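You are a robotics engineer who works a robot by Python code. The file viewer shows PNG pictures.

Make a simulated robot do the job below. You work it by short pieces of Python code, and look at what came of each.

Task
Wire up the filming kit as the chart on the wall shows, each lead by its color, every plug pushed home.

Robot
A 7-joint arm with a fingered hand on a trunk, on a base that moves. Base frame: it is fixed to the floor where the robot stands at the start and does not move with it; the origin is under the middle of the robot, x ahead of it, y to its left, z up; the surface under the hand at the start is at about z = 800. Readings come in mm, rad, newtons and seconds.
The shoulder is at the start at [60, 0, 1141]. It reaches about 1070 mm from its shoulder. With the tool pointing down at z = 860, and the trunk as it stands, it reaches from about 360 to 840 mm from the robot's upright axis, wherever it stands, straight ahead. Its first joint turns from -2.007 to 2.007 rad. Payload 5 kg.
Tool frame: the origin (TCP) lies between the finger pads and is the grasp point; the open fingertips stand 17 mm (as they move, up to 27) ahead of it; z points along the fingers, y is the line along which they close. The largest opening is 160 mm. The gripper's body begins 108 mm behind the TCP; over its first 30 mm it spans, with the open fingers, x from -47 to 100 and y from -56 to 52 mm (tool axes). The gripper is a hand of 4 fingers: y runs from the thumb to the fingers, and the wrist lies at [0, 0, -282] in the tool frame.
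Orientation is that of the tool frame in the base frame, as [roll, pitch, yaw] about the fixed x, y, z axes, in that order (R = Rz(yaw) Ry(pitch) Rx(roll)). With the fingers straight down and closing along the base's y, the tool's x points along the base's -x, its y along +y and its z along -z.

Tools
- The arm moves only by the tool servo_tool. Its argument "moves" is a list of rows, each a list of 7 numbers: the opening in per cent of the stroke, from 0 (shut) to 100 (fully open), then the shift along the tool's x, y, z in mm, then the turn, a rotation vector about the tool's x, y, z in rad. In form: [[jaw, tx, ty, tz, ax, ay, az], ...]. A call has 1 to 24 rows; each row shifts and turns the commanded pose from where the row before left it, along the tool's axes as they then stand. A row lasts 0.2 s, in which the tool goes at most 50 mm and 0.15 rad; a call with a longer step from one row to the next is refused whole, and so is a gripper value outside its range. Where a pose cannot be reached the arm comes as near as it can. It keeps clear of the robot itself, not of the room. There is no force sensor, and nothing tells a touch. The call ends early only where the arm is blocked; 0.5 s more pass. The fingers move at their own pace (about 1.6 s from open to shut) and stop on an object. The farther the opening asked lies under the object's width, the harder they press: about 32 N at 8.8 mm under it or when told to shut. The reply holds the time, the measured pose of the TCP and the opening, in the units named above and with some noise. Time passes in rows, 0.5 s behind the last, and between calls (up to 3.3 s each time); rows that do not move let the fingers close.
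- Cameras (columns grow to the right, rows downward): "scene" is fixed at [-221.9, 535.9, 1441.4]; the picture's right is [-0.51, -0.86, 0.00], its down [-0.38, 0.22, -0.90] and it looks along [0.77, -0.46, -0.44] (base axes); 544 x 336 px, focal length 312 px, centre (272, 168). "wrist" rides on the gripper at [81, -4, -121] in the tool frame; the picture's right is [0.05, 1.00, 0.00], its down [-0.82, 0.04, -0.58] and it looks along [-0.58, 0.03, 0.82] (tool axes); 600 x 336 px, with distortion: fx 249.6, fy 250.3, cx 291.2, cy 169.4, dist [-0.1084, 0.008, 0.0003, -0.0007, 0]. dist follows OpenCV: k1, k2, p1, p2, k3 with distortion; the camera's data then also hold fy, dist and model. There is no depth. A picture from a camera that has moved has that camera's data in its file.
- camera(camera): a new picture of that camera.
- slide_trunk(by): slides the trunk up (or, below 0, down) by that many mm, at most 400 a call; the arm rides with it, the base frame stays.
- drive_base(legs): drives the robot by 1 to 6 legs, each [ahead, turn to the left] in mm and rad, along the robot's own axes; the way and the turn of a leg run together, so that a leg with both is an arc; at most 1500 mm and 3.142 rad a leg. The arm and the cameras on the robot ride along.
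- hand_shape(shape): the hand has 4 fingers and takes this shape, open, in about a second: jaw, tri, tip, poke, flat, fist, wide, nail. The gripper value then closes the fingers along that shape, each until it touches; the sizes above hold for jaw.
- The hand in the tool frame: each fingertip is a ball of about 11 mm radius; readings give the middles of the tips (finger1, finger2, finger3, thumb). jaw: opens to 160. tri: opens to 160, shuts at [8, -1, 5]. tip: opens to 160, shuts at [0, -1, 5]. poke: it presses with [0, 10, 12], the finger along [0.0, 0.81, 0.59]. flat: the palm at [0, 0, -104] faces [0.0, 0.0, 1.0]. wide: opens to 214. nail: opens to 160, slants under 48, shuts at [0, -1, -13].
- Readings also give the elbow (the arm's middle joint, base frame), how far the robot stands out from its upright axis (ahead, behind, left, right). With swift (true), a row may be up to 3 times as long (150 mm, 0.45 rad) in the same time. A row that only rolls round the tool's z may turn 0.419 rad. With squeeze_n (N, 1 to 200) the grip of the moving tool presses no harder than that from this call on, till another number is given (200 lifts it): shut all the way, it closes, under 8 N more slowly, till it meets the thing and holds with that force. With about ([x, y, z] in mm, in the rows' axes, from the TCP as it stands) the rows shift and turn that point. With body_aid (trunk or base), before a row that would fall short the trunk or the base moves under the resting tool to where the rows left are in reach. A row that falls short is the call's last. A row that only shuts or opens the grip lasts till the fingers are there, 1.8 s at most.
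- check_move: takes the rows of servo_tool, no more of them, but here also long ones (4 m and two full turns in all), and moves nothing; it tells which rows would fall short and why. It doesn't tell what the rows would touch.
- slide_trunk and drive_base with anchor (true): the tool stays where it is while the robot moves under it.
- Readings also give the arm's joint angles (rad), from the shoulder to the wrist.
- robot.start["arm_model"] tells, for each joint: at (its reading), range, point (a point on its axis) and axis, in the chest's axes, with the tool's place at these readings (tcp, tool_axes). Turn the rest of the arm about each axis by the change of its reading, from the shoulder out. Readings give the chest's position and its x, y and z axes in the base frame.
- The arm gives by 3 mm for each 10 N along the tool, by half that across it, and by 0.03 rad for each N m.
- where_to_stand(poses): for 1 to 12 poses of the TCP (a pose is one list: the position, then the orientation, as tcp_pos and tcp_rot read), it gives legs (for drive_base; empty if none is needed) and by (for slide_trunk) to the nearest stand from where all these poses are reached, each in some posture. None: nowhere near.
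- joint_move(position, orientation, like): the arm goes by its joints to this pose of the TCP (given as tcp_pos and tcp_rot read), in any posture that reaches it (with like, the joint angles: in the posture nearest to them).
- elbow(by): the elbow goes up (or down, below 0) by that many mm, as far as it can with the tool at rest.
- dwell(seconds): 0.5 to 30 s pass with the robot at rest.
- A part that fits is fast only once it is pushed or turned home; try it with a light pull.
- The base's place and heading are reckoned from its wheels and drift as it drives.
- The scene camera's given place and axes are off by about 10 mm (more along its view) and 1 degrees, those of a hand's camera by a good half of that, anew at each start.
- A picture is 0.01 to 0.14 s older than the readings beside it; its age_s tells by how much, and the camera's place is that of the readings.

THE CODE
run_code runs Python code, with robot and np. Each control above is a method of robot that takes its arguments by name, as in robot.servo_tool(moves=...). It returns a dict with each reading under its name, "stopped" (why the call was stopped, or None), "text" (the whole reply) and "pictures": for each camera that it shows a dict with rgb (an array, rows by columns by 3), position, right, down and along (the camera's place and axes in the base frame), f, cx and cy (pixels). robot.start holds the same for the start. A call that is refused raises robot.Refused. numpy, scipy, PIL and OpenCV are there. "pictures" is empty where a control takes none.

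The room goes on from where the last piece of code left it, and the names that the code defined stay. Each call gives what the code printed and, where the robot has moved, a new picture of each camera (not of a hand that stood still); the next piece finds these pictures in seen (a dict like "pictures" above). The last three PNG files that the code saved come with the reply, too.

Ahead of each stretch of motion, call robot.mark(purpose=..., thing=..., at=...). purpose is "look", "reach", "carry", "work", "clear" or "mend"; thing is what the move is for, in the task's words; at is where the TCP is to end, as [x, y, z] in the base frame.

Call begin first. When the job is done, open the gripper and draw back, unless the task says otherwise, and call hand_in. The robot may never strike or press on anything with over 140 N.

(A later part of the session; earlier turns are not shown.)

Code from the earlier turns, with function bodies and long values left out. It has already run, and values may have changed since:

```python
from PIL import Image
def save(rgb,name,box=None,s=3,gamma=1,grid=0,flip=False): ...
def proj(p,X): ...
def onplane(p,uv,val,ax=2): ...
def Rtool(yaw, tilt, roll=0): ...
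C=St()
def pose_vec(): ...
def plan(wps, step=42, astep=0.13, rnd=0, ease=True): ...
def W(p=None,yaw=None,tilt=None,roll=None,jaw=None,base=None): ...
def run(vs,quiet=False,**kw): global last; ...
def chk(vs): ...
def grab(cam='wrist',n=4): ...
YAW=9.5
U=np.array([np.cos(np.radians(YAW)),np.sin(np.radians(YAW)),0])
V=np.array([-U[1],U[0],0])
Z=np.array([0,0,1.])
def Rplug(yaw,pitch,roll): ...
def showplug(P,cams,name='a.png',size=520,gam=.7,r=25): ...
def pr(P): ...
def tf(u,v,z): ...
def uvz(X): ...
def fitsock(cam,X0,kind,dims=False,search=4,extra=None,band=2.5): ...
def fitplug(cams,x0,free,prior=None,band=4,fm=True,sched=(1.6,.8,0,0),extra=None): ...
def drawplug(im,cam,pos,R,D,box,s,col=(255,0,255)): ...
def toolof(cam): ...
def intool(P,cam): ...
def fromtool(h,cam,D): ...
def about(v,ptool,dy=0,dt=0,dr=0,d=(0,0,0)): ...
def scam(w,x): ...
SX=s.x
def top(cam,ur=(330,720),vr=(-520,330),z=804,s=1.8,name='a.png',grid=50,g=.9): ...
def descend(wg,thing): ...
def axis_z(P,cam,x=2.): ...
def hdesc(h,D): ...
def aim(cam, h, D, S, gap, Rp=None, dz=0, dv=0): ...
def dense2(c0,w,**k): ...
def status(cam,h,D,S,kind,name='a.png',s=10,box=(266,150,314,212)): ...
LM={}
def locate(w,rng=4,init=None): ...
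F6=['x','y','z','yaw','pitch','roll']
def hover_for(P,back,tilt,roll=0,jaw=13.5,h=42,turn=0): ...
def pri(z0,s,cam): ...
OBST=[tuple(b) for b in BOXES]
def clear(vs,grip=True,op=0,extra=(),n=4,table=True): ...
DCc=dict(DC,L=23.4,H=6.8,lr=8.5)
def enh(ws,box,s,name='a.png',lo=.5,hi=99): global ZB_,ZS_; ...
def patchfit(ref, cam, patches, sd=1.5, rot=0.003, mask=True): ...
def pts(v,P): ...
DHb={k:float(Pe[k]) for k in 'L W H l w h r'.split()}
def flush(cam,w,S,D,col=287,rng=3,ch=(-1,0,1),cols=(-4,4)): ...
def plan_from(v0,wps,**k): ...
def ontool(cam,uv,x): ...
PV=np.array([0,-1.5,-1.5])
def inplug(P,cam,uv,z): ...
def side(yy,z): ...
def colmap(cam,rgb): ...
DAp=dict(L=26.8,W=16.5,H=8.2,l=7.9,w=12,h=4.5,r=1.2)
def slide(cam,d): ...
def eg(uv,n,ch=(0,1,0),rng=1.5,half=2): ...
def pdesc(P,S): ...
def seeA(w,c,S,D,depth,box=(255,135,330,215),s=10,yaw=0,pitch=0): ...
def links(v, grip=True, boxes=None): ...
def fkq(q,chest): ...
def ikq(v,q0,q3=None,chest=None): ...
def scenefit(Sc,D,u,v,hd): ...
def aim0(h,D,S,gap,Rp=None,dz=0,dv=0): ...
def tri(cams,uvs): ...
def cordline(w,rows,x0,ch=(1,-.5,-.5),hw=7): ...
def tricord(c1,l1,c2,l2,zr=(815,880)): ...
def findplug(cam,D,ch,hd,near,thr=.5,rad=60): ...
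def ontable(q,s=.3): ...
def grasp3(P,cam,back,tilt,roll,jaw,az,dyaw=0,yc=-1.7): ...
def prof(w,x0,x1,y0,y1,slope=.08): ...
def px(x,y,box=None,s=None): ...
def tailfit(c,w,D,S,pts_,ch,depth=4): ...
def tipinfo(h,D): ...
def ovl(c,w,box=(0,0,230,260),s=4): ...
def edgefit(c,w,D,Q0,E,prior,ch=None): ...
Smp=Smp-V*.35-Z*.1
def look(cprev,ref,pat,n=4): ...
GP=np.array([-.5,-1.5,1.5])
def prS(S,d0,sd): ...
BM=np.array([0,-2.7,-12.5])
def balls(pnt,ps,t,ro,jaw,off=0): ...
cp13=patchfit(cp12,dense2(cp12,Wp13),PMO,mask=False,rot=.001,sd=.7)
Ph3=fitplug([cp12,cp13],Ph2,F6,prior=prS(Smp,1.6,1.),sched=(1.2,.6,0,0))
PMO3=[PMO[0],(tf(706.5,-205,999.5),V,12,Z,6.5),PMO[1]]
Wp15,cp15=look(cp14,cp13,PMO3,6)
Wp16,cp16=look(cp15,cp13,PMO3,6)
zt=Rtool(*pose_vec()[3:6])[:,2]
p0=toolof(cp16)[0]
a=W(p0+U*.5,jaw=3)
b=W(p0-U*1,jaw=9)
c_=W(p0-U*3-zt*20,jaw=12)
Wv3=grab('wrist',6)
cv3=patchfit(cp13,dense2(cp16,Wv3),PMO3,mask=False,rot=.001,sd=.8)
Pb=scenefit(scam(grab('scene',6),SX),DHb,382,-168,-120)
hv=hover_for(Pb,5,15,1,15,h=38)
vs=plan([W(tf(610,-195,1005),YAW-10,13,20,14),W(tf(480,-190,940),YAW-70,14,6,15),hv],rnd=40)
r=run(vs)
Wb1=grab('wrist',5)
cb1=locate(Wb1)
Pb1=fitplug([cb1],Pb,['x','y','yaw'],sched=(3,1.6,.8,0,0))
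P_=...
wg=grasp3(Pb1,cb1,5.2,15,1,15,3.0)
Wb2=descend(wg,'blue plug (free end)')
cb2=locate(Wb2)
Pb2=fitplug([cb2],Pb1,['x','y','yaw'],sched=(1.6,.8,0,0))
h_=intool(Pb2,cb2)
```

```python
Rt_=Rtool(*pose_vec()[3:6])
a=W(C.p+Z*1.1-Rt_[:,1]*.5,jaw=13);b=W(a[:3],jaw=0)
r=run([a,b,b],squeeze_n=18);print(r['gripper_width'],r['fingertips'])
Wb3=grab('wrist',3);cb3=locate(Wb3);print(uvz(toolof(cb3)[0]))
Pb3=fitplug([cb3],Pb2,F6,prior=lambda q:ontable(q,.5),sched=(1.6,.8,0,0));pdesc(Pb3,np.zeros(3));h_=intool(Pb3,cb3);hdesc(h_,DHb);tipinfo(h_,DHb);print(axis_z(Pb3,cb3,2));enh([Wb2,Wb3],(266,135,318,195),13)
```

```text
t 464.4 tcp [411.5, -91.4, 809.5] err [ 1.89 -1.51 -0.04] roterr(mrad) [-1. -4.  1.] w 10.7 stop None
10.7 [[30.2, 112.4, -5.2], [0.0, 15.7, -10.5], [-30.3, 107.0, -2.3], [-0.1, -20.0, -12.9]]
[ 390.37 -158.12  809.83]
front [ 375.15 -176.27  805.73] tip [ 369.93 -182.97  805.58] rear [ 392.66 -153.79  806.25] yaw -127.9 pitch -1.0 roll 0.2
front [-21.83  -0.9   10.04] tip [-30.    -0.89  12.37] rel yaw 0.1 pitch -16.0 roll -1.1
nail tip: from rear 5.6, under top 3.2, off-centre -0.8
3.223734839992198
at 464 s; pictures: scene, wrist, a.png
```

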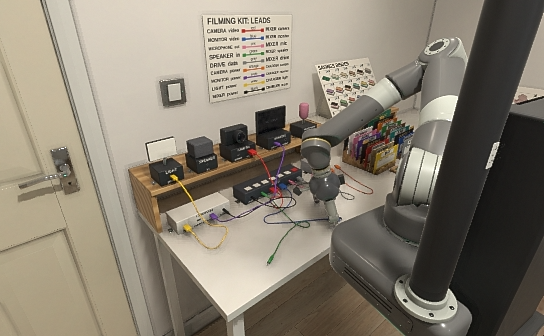

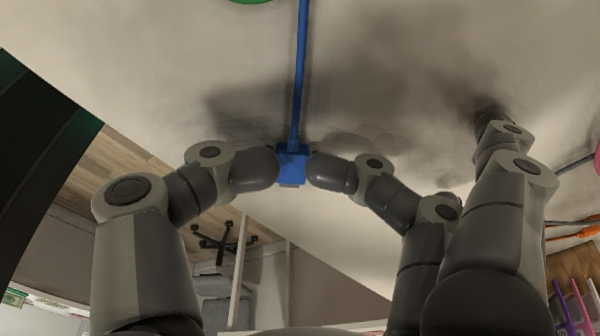

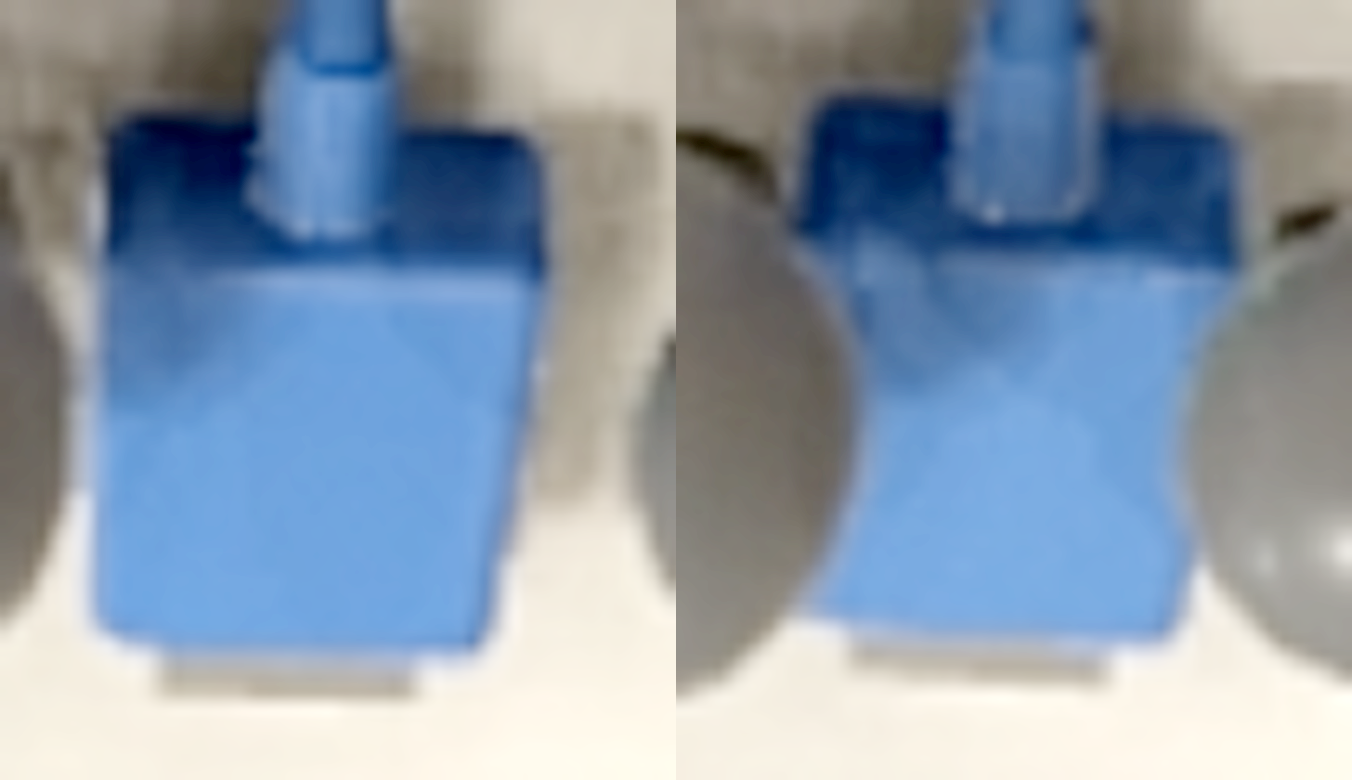

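```python
hB=(h_[0],np.diag([-1.,1,-1])@Rplug(.1,-16,.8));Smv=LM['monvid']['X'].copy()
for ps in(3,4,5,6): print(ps,[(d,links(aim0(hB,DHb,Smv,-d,Rplug(YAW+ps,1,.5)))[0][0]) for d in(1,4,6)])
pre=aim0(hB,DHb,Smv,16,Rplug(YAW+5,1,.5),dz=3);print(uvz(pre[:3]),pre[3:6]-[YAW,0,0])
robot.mark(purpose='carry',thing='blue plug to MONITOR video',at=list(pre[:3].round()))
m0=W(C.p+Z*35+U*8,yaw=C.yaw+8);m1=W(tf(470,-215,930),YAW-60,15,0);m2=W(tf(590,-238,992),YAW-3,16,0)
vs=[W(C.p+Z*8)]+plan_from(W(C.p+Z*8),[m0,m1,m2,pre],rnd=40,step=34);print(len(vs));clear(vs,grip=True,op=2,table=False);assert 'every row' in chk(vs)['text']
r=run(vs+[pre]);print(r['joint angles'],r['gripper_width'],r['fingertips'])
Wb4=grab('wrist',5);cb4=locate(Wb4);print(cb4['n'],cb4['sd'],uvz(toolof(cb4)[0]),uvz(C.p))
Pb4=fitplug([cb4],fromtool(hB,cb4,DHb),F6,prior=lambda q:pri(3.3,.1,cb4)(q),sched=(1.6,.8,0,0));hB4=intool(Pb4,cb4);hdesc(hB4,DHb);print(Pb4['sd'])
fs=fitsock(cb4,Smv,'H',search=3,extra=lambda c,G:G[:,1]>188.3);print(fs['x'],fs['r2'])
status(cb4,hB4,DHb,fs['X'],'H',box=(262,138,322,212));
```

```text
3 [(1, 1.0), (4, -1.3), (6, -2.8)]
4 [(1, 2.2), (4, -0.1), (6, -1.7)]
5 [(1, 3.4), (4, 1.1), (6, -0.5)]
6 [(1, 4.6), (4, 2.3), (6, 0.7)]
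[ 658.5  -230.26  989.38] [ 4.9  17.   -0.27]
21
clearance: [(17.2, 'f3', 'box5', 'row', 20.0), (20.6, 'f2k1', 'box23', 'row', 20.0), (22.7, 'f3k1', 'box5', 'row', 20.0), (22.9, 'f3', 'box23', 'row', 19.0)]
every row is in reach
fingertips at the last pose, as now bent (base frame): [[630.0, -17.0, 985.0], [680.0, -104.0, 1000.0], [688.0, -8.0, 1000.0], [689.0, -139.0, 1002.0]]
t 469.2 tcp [687.3, -118.2, 988.2] err [-0.17  0.21 -1.18] roterr(mrad) [-2. -2. -1.] w 10.4 stop None
[1.101, 1.042, 1.374, 1.695, -1.478, 1.236, -1.655] 10.4 [[30.5, 95.0, 3.6], [0.0, 15.7, -10.5], [-30.7, 93.9, 4.2], [-0.1, -20.0, -12.9]]
9 [0.21 0.29 0.17] [ 658.58 -229.46  989.83] [ 658.5  -230.26  989.38]
front [-22.78  -0.88  10.5 ] tip [-30.95  -0.86  12.84] rel yaw 0.2 pitch -16.0 roll 1.0
{'x': 0.12, 'y': 0.12, 'z': 0.12, 'yaw': 0.28, 'pitch': 0.22, 'roll': 0.53}
[-3.56 -0.45] 0.7912377171104048
tip - socket (u,v,z) [-14.81   3.04   3.54] yaw 5.0 pitch 1.2 roll 0.6
at 470 s; pictures: scene, wrist, a.png
```

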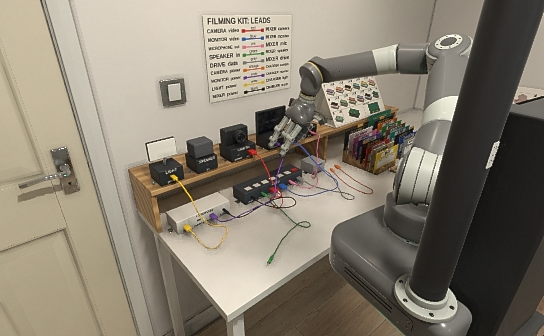

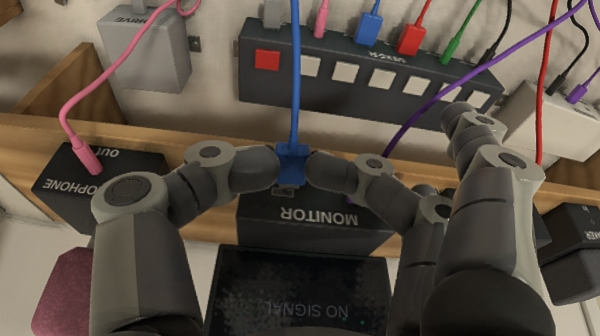

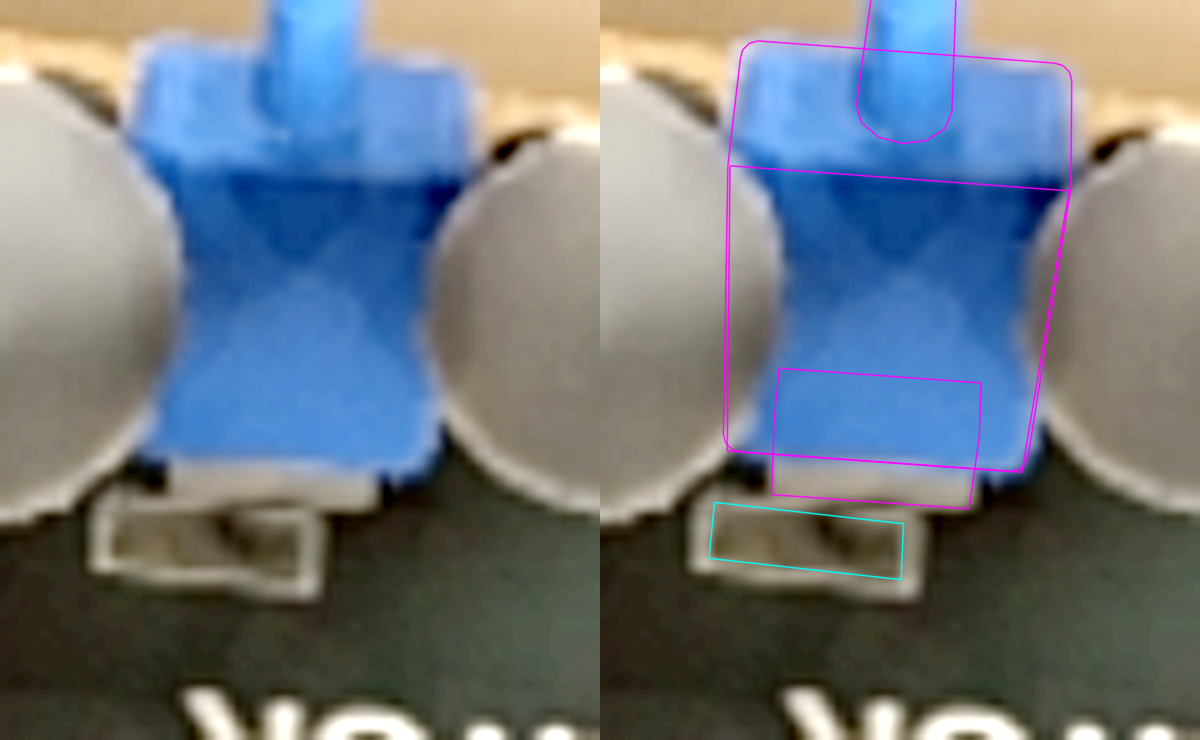

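```python
Smv=tf(706.5,*uvz(fs['X'])[1:]);fs=fitsock(cb4,Smv,'H',search=0,extra=lambda c,G:G[:,1]>188.8);Smv=fs['X'];print(uvz(Smv),fs['r2'])
uv=proj(cb4,tf(706.5,-143.3,1004));print('left edge',uv,uvz(onplane(cb4,uv,1004)))
hB5=(hB4[0]+[0,.25,-.2],hB4[1])
for ps in(5,6,7): print(ps,[(d,links(aim0(hB5,DHb,Smv,-d,Rplug(YAW+ps,1,.3)))[0][0]) for d in(1,4,6)])
PMV=[(tf(706.5,-202,999.5),V,27,Z,6.5)]
robot.mark(purpose='work',thing='blue plug into MONITOR video',at=list(tf(679,-233,986).round()))
v=aim(cb4,hB5,DHb,Smv,3.5,Rplug(YAW+5.8,.7,.2),dz=1.2,dv=0);print(uvz(v[:3]),v[3:6]-[YAW,0,0])
r=run([v]);TIP=hB5[0]+hB5[1][:,0]*8.5
Wb5,cb5=look(cb4,cb4,PMV,4)
status(cb5,hB5,DHb,Smv,'H',box=(262,138,322,212));
```

```text
[ 706.5  -230.58  983.28] 0.7924851664870294
left edge [395.7  227.13] [ 706.45 -143.34 1004.  ]
5 [(1, 2.0), (4, -0.3), (6, -1.8)]
6 [(1, 3.3), (4, 1.0), (6, -0.6)]
7 [(1, 4.6), (4, 2.2), (6, 0.7)]
[ 669.76 -234.34  987.2 ] [ 5.67 16.55 -0.63]
t 470.4 tcp [699.0, -119.8, 988.8] err [-0.25  0.78  1.6 ] roterr(mrad) [-2.  3.  0.] w 10.4 stop None
[0.98] tip moved [10.94 -3.85 -2.05] off [-0.16  0.5   1.03] rep [-0.1  0.8  1.6] f3 (array([ 690.6, -137.3,  991.5]), np.float64(5.0)) w 10.4
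tip - socket (u,v,z) [-3.75 -0.54  1.55] yaw 6.0 pitch 0.4 roll 0.2
at 470 s; pictures: scene, wrist, a.png
```

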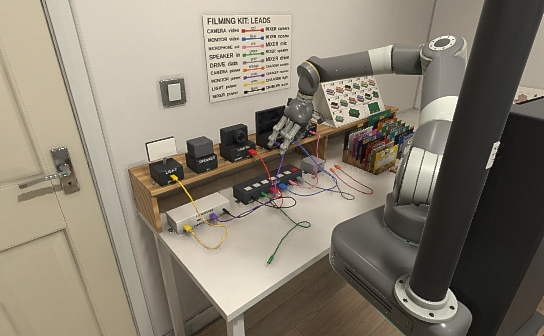

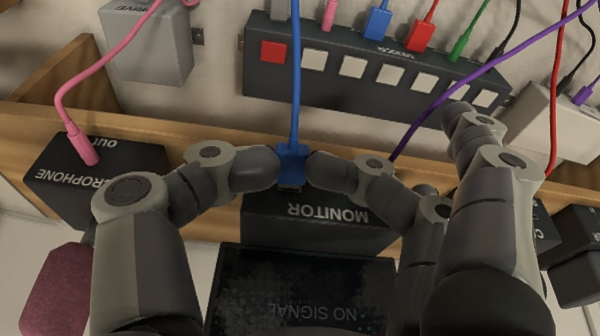

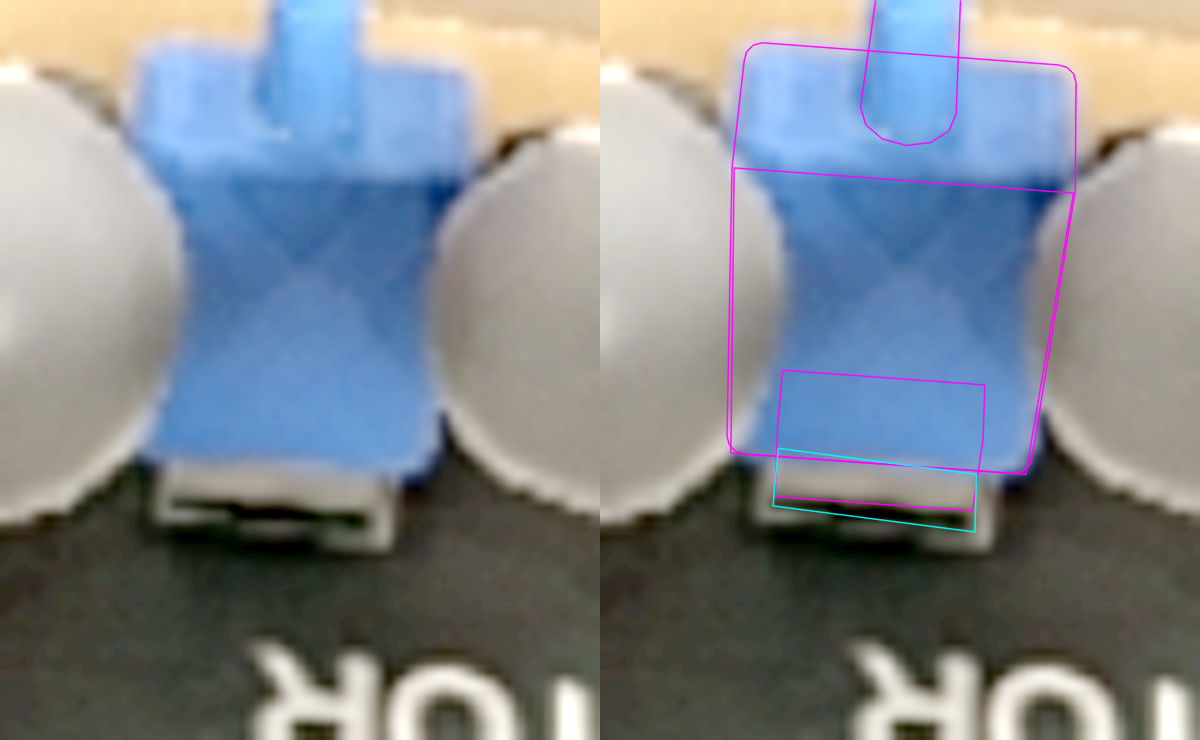

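```python
v0=pose_vec();r=run([about(v0,TIP,0,0,0,tf(*d)) for d in((2.9,.45,-1.3),(6,.7,-1.5))])
Wb6,cb6=look(cb5,cb4,PMV,4)
status(cb6,hB5,DHb,Smv,'H',box=(262,138,322,212));
for w in(Wb4,Wb5,Wb6): print(np.round(prof(w,282,295,183,193)[1]).astype(int))
```

```text
t 471.3 tcp [702.8, -119.9, 986.1] err [-2.26 -1.    0.4 ] roterr(mrad) [-1.  5.  3.] w 10.2 stop None
[0.98] tip moved [ 4.29 -0.12 -2.35] off [-1.87 -0.3   0.22] rep [-2.4 -0.6  0.4] f3 (array([ 694.9, -137.4,  989.2]), np.float64(0.7)) w 10.2
tip - socket (u,v,z) [ 0.54 -0.66 -0.8 ] yaw 6.0 pitch 0.3 roll 0.2
[52 54 56 56 54 53 52 50 46 40 35 34 35 32 29 27 26 26 26 26]
[42 43 43 43 42 42 42 40 36 28 16  7  7 12 14 13 10  8  6  6]
[41 40 40 40 40 39 38 37 35 31 25 19 17 17 13  9  6  6  6  7]
at 472 s; pictures: scene, wrist, a.png
```

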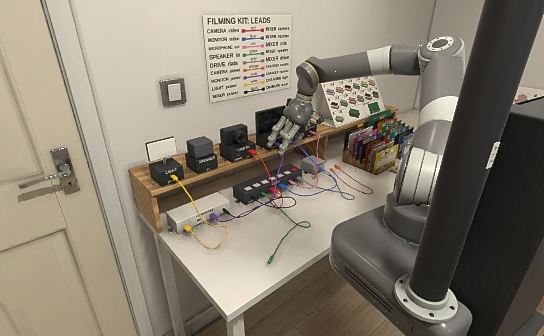

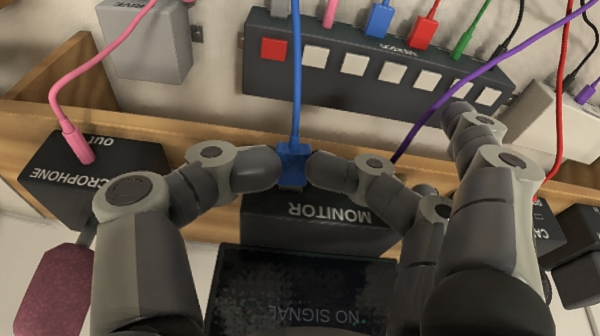

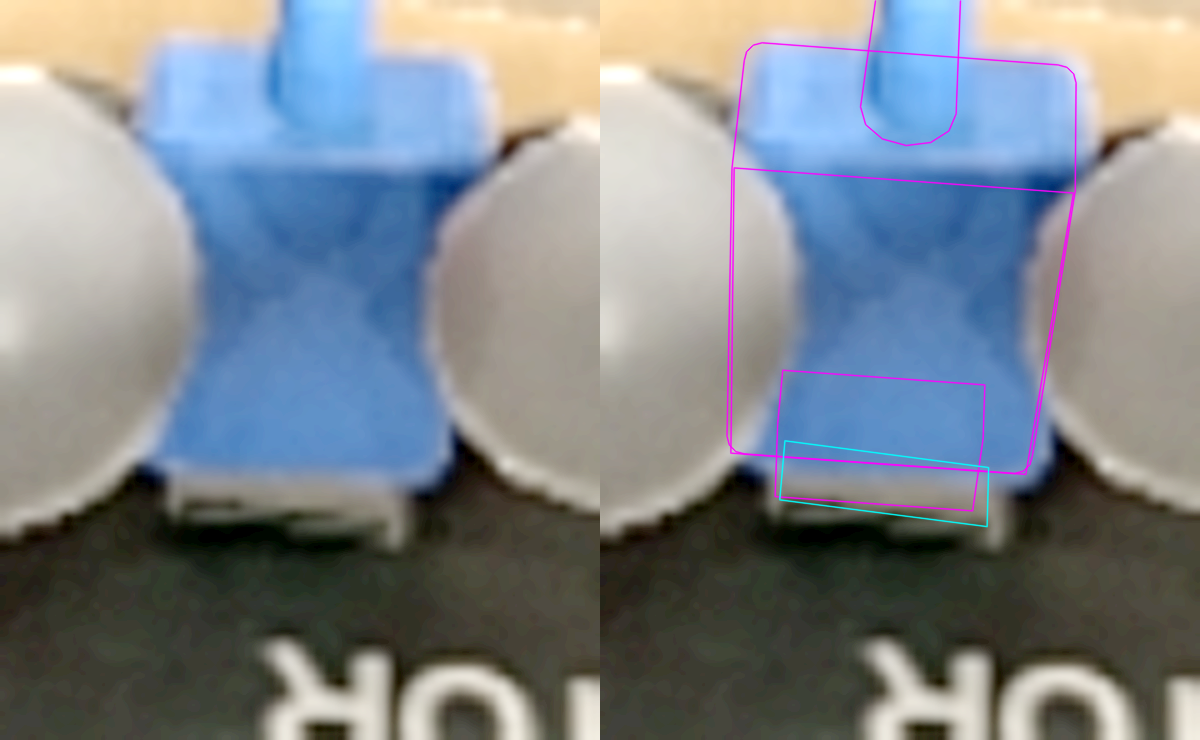

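```python
v0=pose_vec()
vs=[about(v0,GP,dy,0,0,tf(*d)) for dy,d in((.3,(.8,.8,.7)),(.6,(3.8,1.5,.9)),(.8,(7,2.0,.9)))]
r=run(vs,squeeze_n=200);print(r['fingertips'])
Wb7,cb7=look(cb6,cb4,PMV,2)
status(cb7,hB5,DHb,Smv,'H',box=(262,132,322,206));print(links(np.r_[toolof(cb7)[0],pose_vec()[3:]]),uvz(toolof(cb7)[0]))
```

```text
t 472.9 tcp [708.1, -117.6, 987.2] err [-3.51 -1.81  0.6 ] roterr(mrad) [-1. -1. -6.] w 9.0 stop None
[[30.5, 95.0, 3.6], [0.3, 17.0, -11.4], [-29.9, 95.0, 4.5], [0.2, -18.9, -12.5]]
[0.96] tip moved [6.27 1.45 0.47] off [-2.57 -1.19 -0.36] rep [-3.8 -1.2  0.6] f3 (array([ 699.4, -135.1,  989.4]), np.float64(-3.8)) w 9.0
tip - socket (u,v,z) [ 6.8   0.8  -0.32] yaw 6.6 pitch 0.6 roll 0.3
[(-0.4, 'f3', 5), (4.3, 'f3k1', 5)] [ 680.17 -232.84  986.24]
at 473 s; pictures: scene, wrist, a.png
```

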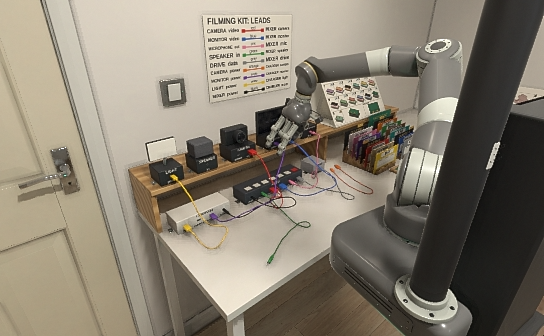

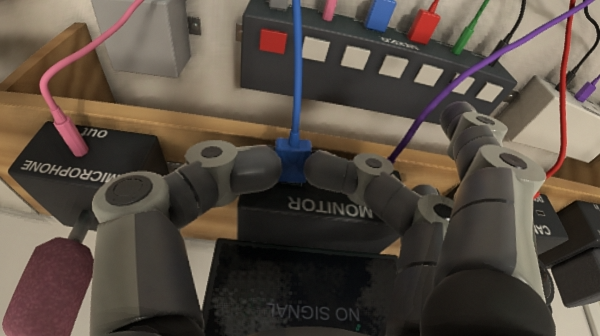

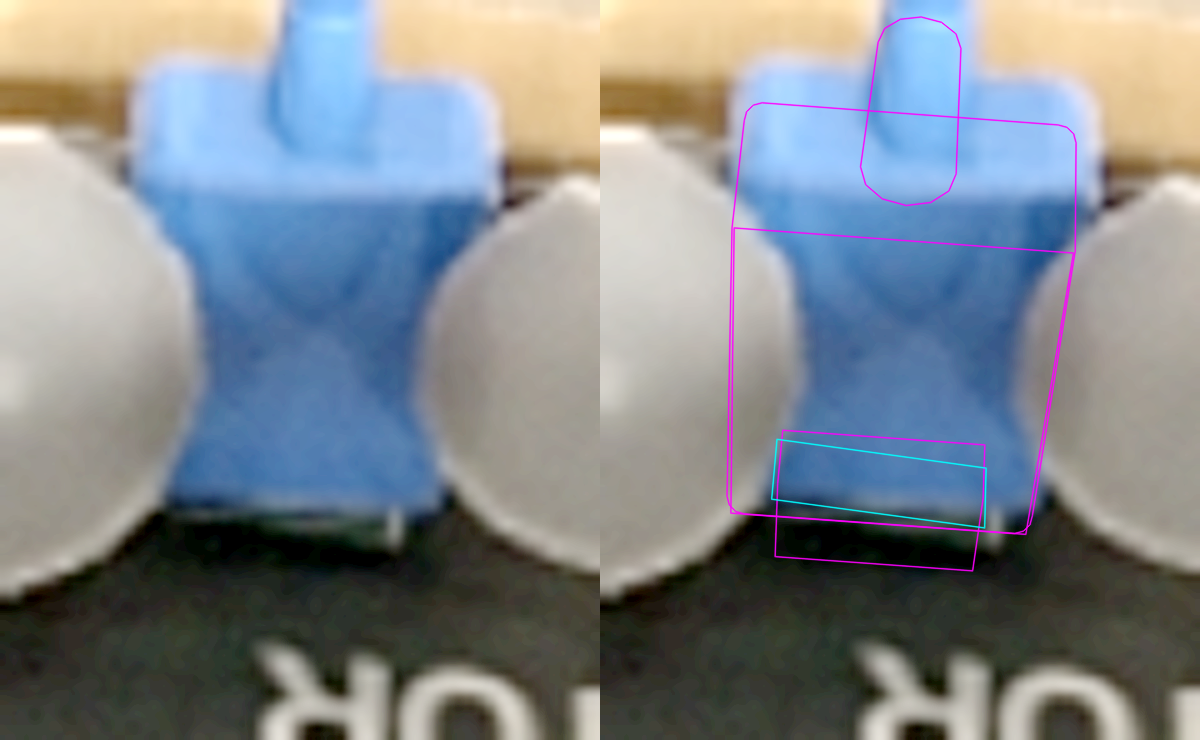

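```python
a=W(C.p-U*2.6-V*1,jaw=6);b=W(a[:3],jaw=15)
tg=tf(664,-230.3,979.3)
c_=W(tg+Z*5-V*1,YAW+3,21,1.5,15);d_=W(tg,YAW+2.5,22,1.5,3.6)
r=run([a,b,c_,d_,d_]);print(r['gripper_width'],r['fingertips'])
Wb8=grab('wrist',6);cb8=patchfit(cb4,dense2(cb7,Wb8),PMV,mask=False,rot=.001,sd=.8);print(cb8['ncc'],uvz(toolof(cb8)[0]))
p0=Smv-U*4.7
Pi=fitplug([cb8],dict(DHb,x=p0[0],y=p0[1],z=p0[2]-.3,yaw=YAW+1,pitch=4,roll=0),F6,prior=prS(Smv,3.8,1.),sched=(1.6,.8,0,0));pdesc(Pi,Smv)
bx=(255,135,330,215);enh([Wb8],bx,10);im=np.array(Image.open('a.png'));im2=im.copy();drawplug(im2,cb8,Pi['pos'],Pi['R'],Pi,bx,10);Image.fromarray(np.hstack([im,im2])).save('a.png')
```

```text
t 475.5 tcp [694.1, -116.3, 979.4] err [1.2  1.25 0.1 ] roterr(mrad) [-0. -2. -5.] w 9.7 stop None
9.7 [[29.3, 124.4, -15.0], [-0.3, 13.8, -12.1], [-30.4, 125.3, -15.6], [0.0, -18.3, -14.1]]
[0.98] [ 663.47 -229.84  979.48]
front [-3.78 -0.27  0.02] tip [4.67 0.38 0.62] rear [ 674.37 -233.06  981.3 ] yaw 4.4 pitch 4.0 roll -1.0
at 476 s; pictures: scene, wrist, a.png
```

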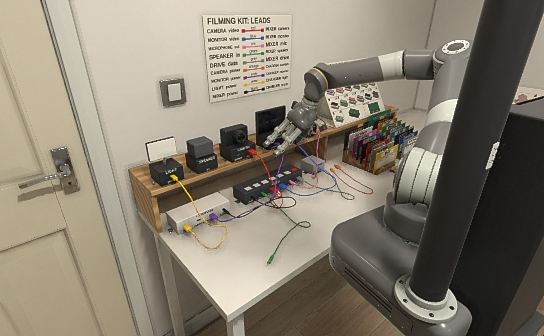

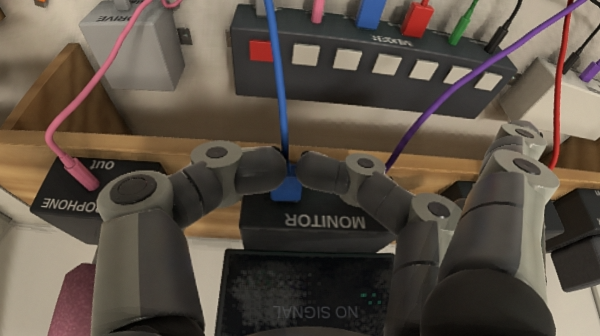

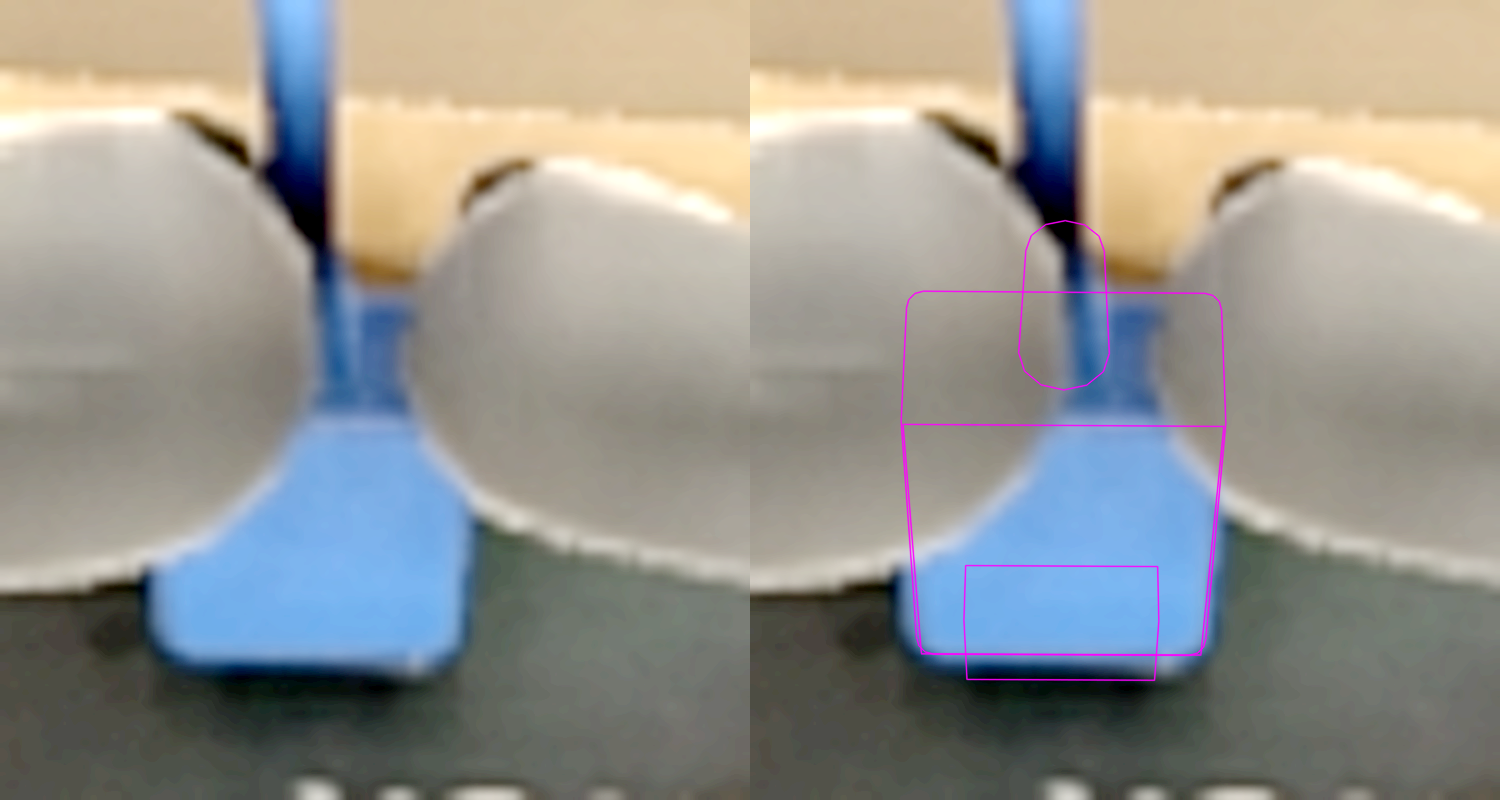

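```python
p0=C.p.copy()
vs=[W(p0+tf(*d),jaw=3.2) for d in((2.5,-2.4,-.3),(6,-2.2,0),(7.8,0,2.2),(11,.7,2.4),(14.3,.7,2.4))]
r=run(vs);print(r['gripper_width'],r['fingertips'])
TIP=PV;Wb9,cb9=look(cb8,cb4,PMV,6);print(uvz(toolof(cb9)[0]))
seeA(Wb9,cb9,Smv,DHb,8.5);flush(cb9,Wb9,Smv,DHb,ch=(-.5,.3,1))
```

```text
t 477.4 tcp [699.0, -117.0, 982.4] err [-7.89 -2.5   0.7 ] roterr(mrad) [  4.   5. -12.] w 6.8 stop None
6.8 [[29.3, 124.4, -15.0], [-0.2, 13.4, -12.1], [-30.2, 123.9, -13.1], [0.2, -16.2, -14.1]]
[0.97] tip moved [ 6.05 -0.8   1.88] off [-8.78 -1.04 -0.33] rep [-8.2 -1.2  0.7] f3 (array([ 688.6, -106.8, 1008.4]), np.float64(7.0)) w 6.8
[ 669.52 -230.64  981.37]
body to face [-1.04, -0.73]
at 478 s; pictures: scene, wrist, a.png
```

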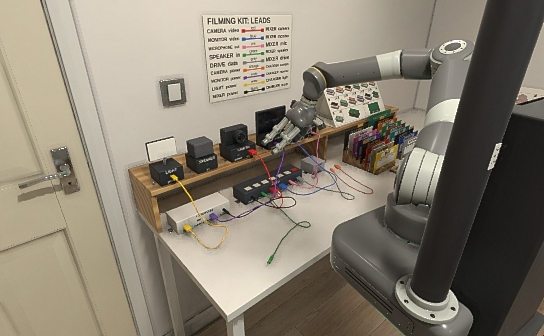

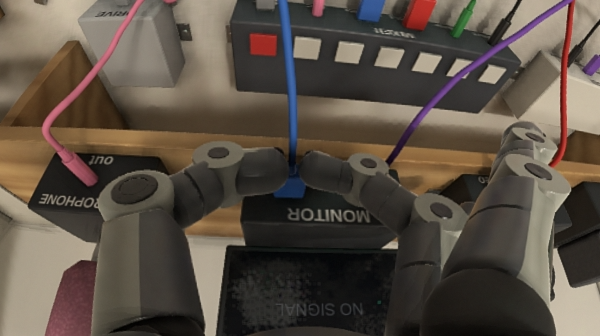

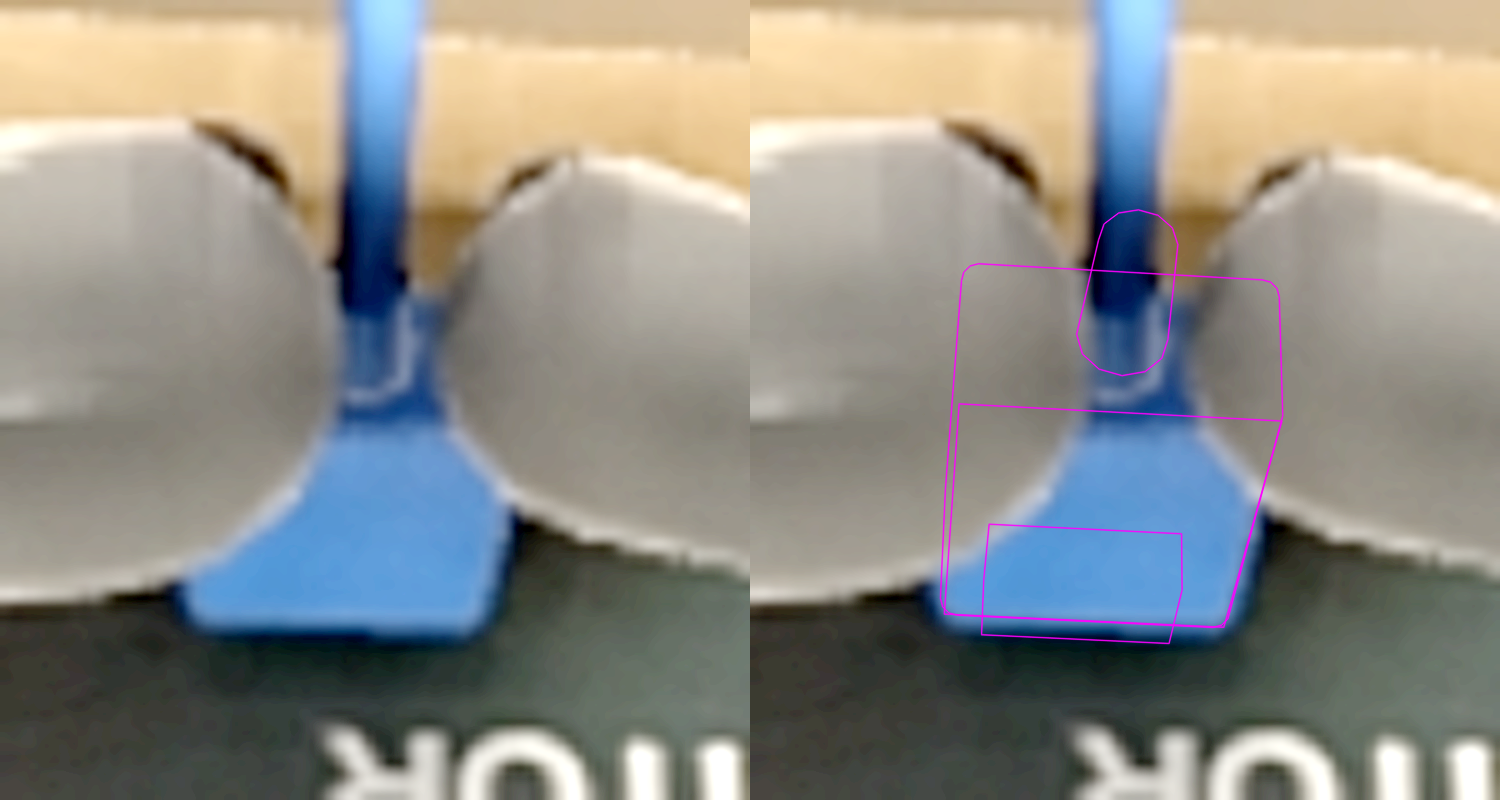

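```python
OBST.append((668,706.7,-240.7,-220.5,977.7,988.9))
Se=scam(grab('scene',10),SX);top(Se,ur=(330,730),vr=(-580,-180),s=2.6,name='t.png');save(Se['rgb'],'a.png',(285,120,385,215),11,.7,grid=10)
Po=scenefit(Se,DCc,625,-450,-20);PoA=scenefit(Se,DAp,632,-492,-20)
for t,ro,dy in((14,4,0),(14,4,10),(20,5,0),(20,5,10),(24,6,0)):
    g=grasp3(Po,cb9,4,t,ro,9,2,dyaw=dy);g[2]=805.5;print(t,ro,dy,end=' ');clear([g],grip=False,op=0,table=False,n=3);print('    shut',links(g)[:2],'open',links(g,False)[:2])
```

```text
centre [ 638.24 -475.07  803.6 ] heading 16.1 {'x': 0.87, 'y': 1.14, 'yaw': 2.92}
centre [ 633.91 -480.36  804.3 ] heading -25.9 {'x': 0.9, 'y': 0.84, 'yaw': 1.74}
14 4 0 clearance: [(-4.6, 'thk2', 'box10', 'row', 0.0), (2.7, 'palm', 'box10', 'row', 0.0), (9.8, 'cam', 'box10', 'row', 0.0)]
    shut [(-11.6, 'f1', 9), (-7.8, 'f3', 13)] open [(8.5, 'f1', 9)]
14 4 10 clearance: [(-8.2, 'cam', 'box10', 'row', 0.0), (-4.1, 'palm', 'box10', 'row', 0.0), (-2.6, 'thk2', 'box10', 'row', 0.0)]
    shut [(-11.6, 'f1', 9), (-8.9, 'f3', 13)] open [(8.5, 'f1', 9)]
20 5 0 clearance: [(-6.8, 'thk2', 'box10', 'row', 0.0), (-2.4, 'palm', 'box10', 'row', 0.0), (6.1, 'cam', 'box10', 'row', 0.0)]
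    shut [(-12.8, 'f1', 9), (-6.8, 'f3', 13)] open [(7.2, 'f1', 9)]
20 5 10 clearance: [(-13.6, 'cam', 'box10', 'row', 0.0), (-11.4, 'palm', 'box10', 'row', 0.0), (-5.6, 'thk2', 'box10', 'row', 0.0)]
    shut [(-12.8, 'f1', 9), (-8.2, 'f3', 13)] open [(7.2, 'f1', 9)]
24 6 0 clearance: [(-9.7, 'palm', 'box10', 'row', 0.0), (-8.5, 'thk2', 'box10', 'row', 0.0), (3.7, 'cam', 'box10', 'row', 0.0)]
    shut [(-12.9, 'f1', 9), (-5.9, 'f3', 13)] open [(7.0, 'f1', 9)]
at 478 s; pictures: t.png, a.png
```

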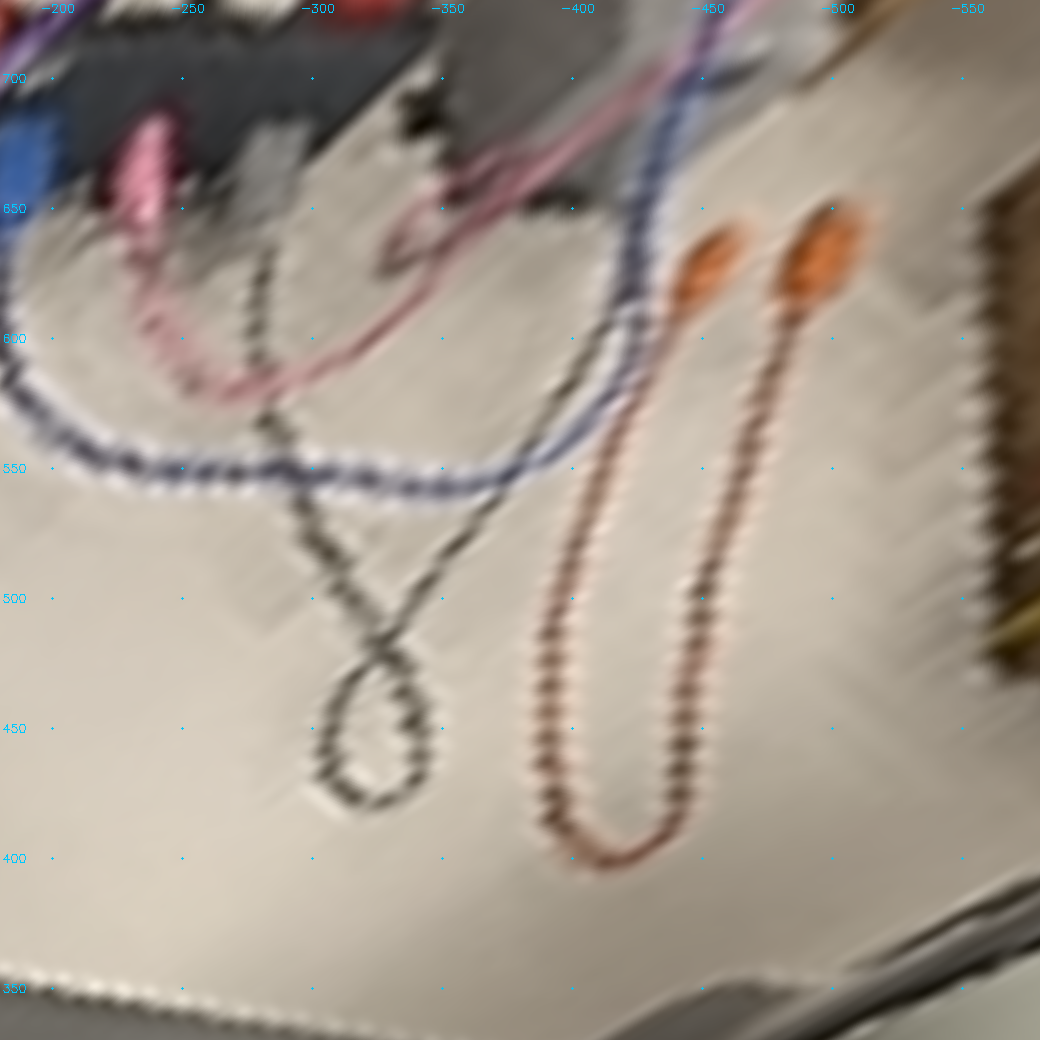

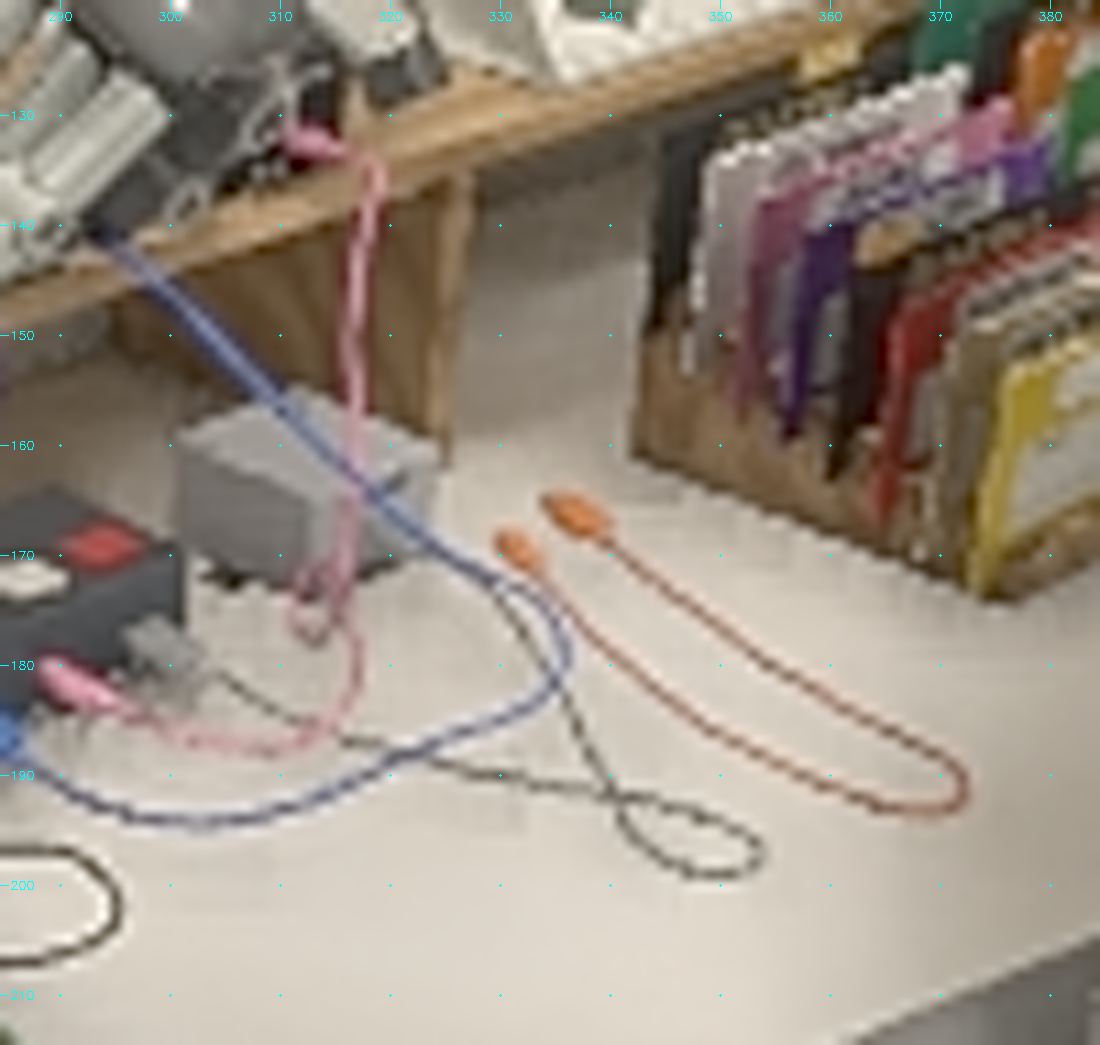

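```python
p=tf(625,-450,803.6)+Rplug(YAW-20,0,0)[:,0]*11.7;Po=dict(DCc,x=p[0],y=p[1],z=p[2],yaw=YAW-20,pitch=0,roll=0);Po['pos'],Po['R']=pr(Po)
for t,ro,dy in((14,4,0),(14,4,10),(14,6,10),(20,5,0),(20,5,10),(20,5,16)):
    g=grasp3(Po,cb4,4,t,ro,9,2,dyaw=dy);g[2]=805.5;print(t,ro,dy,end=' ');clear([g],grip=False,op=0,table=False,n=3);print('    shut',[x for x in links(g) if x[2]!=9][:2],'open',links(g,False)[:2],pts(g,(-30,124,-14)),pts(g,(30,124,-14)))
pk=np.array([(49,130),(52,118),(60,106),(72,94),(86,78),(100,58),(112,38),(124,20),(138,4)],float)
ps_=np.array([(317,133),(319,136),(318,141),(317,150),(317,158),(316.5,166),(316,173),(314,178),(311.5,176)],float)
print(np.round(tricord(cb9,pk,Se,ps_,zr=(820,990)),1))
bl=cordline(Wb9,range(140,0,-14),291.5,ch=(-.5,0,.6),hw=9);bs=np.array([(295,141.5),(303,149),(311,157),(318,163.5),(325,169.5),(332,174),(336,179),(333,183.5),(324,187.5)],float)
print(np.round(tricord(cb9,bl,Se,bs,zr=(820,990)),1))
```

```text
14 4 0 clearance: [(-5.6, 'f3k1', 'box2', 'row', 0.0), (-1.8, 'f2k1', 'box13', 'row', 0.0), (3.9, 'f3', 'box2', 'row', 0.0)]
    shut [(-28.2, 'f3', 2), (-19.6, 'f3k1', 2)] open [(-7.6, 'f3', 2), (-4.6, 'f3k1', 2)] [ 683.8 -340.1  834.9] [ 629.4 -319.3  820.5]
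14 4 10 clearance: [(-3.1, 'f3k1', 'box2', 'row', 0.0), (-2.6, 'f2k1', 'box13', 'row', 0.0), (13.7, 'f3', 'box2', 'row', 0.0)]
    shut [(-16.6, 'f3', 2), (-11.4, 'f3k1', 2)] open [(-2.1, 'f3k1', 2), (-1.2, 'f3', 2)] [ 664.1 -330.3  834.9] [ 606.9 -319.2  820.5]
14 6 10 clearance: [(-1.8, 'f2k1', 'box13', 'row', 0.0), (-1.1, 'f3k1', 'box2', 'row', 0.0), (12.5, 'f3', 'box2', 'row', 0.0)]
    shut [(-17.0, 'f3', 2), (-11.1, 'f3k1', 2)] open [(-0.1, 'f3', 2), (-0.1, 'f3k1', 2)] [ 663.9 -331.5  839.2] [ 606.8 -319.9  824.8]
20 5 0 clearance: [(-2.2, 'f2k1', 'box13', 'row', 0.0), (-1.9, 'f3k1', 'box2', 'row', 0.0), (4.0, 'f3', 'box2', 'row', 0.0)]
    shut [(-27.1, 'f3', 2), (-15.8, 'f3k1', 2)] open [(-4.8, 'f3', 2), (-0.9, 'f3k1', 2)] [ 681.1 -340.   839.6] [ 628.8 -319.   819.2]
20 5 10 clearance: [(-2.6, 'f2k1', 'box13', 'row', 0.0), (0.8, 'f3k1', 'box2', 'row', 0.0), (13.4, 'f3', 'box2', 'row', 0.0)]
    shut [(-16.2, 'f3', 2), (-7.8, 'f3k1', 2)] open [(1.6, 'f3', 2), (1.8, 'f3k1', 2)] [ 661.5 -330.6  839.6] [ 606.2 -319.1  819.2]
20 5 16 clearance: [(-1.3, 'f2k1', 'box13', 'row', 0.0), (8.5, 'f3k1', 'box2', 'row', 0.0), (18.1, 'f3', 'box2', 'row', 0.0)]
    shut [(-8.7, 'f3', 2), (0.6, 'f3k1', 2)] open [(7.2, 'f1', 9), (9.4, 'f3', 2)] [ 649.  -326.7  839.6] [ 592.8 -321.   819.2]
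[[ 810.9 -563.2  854.     0. ]
 [ 689.1 -417.2  941.5    0. ]
 [ 668.5 -391.2  949.     0. ]
 [ 709.2 -438.9  892.     0. ]
 [ 695.4 -419.1  885.5    0.4]
 [ 656.  -371.5  912.2    0.4]
 [ 630.8 -342.8  928.8    0.1]
 [ 618.4 -329.   931.2    0. ]
 [ 602.3 -308.2  948.2    0.1]]
[[ 647.1 -232.8  986.8    0.1]
 [ 640.2 -233.4  983.8    0.1]
 [ 634.1 -234.2  980.5    0.1]
 [ 628.3 -235.   977.5    0. ]
 [ 622.8 -235.9  974.5    0.1]
 [ 617.6 -237.   971.5    0.1]
 [ 612.5 -238.1  968.8    0. ]
 [ 607.8 -239.   965.8    0.1]
 [ 603.3 -240.1  962.8    0. ]
 [ 598.7 -241.1  960.     0. ]]
at 478 s; pictures: none, as the robot has not moved
```

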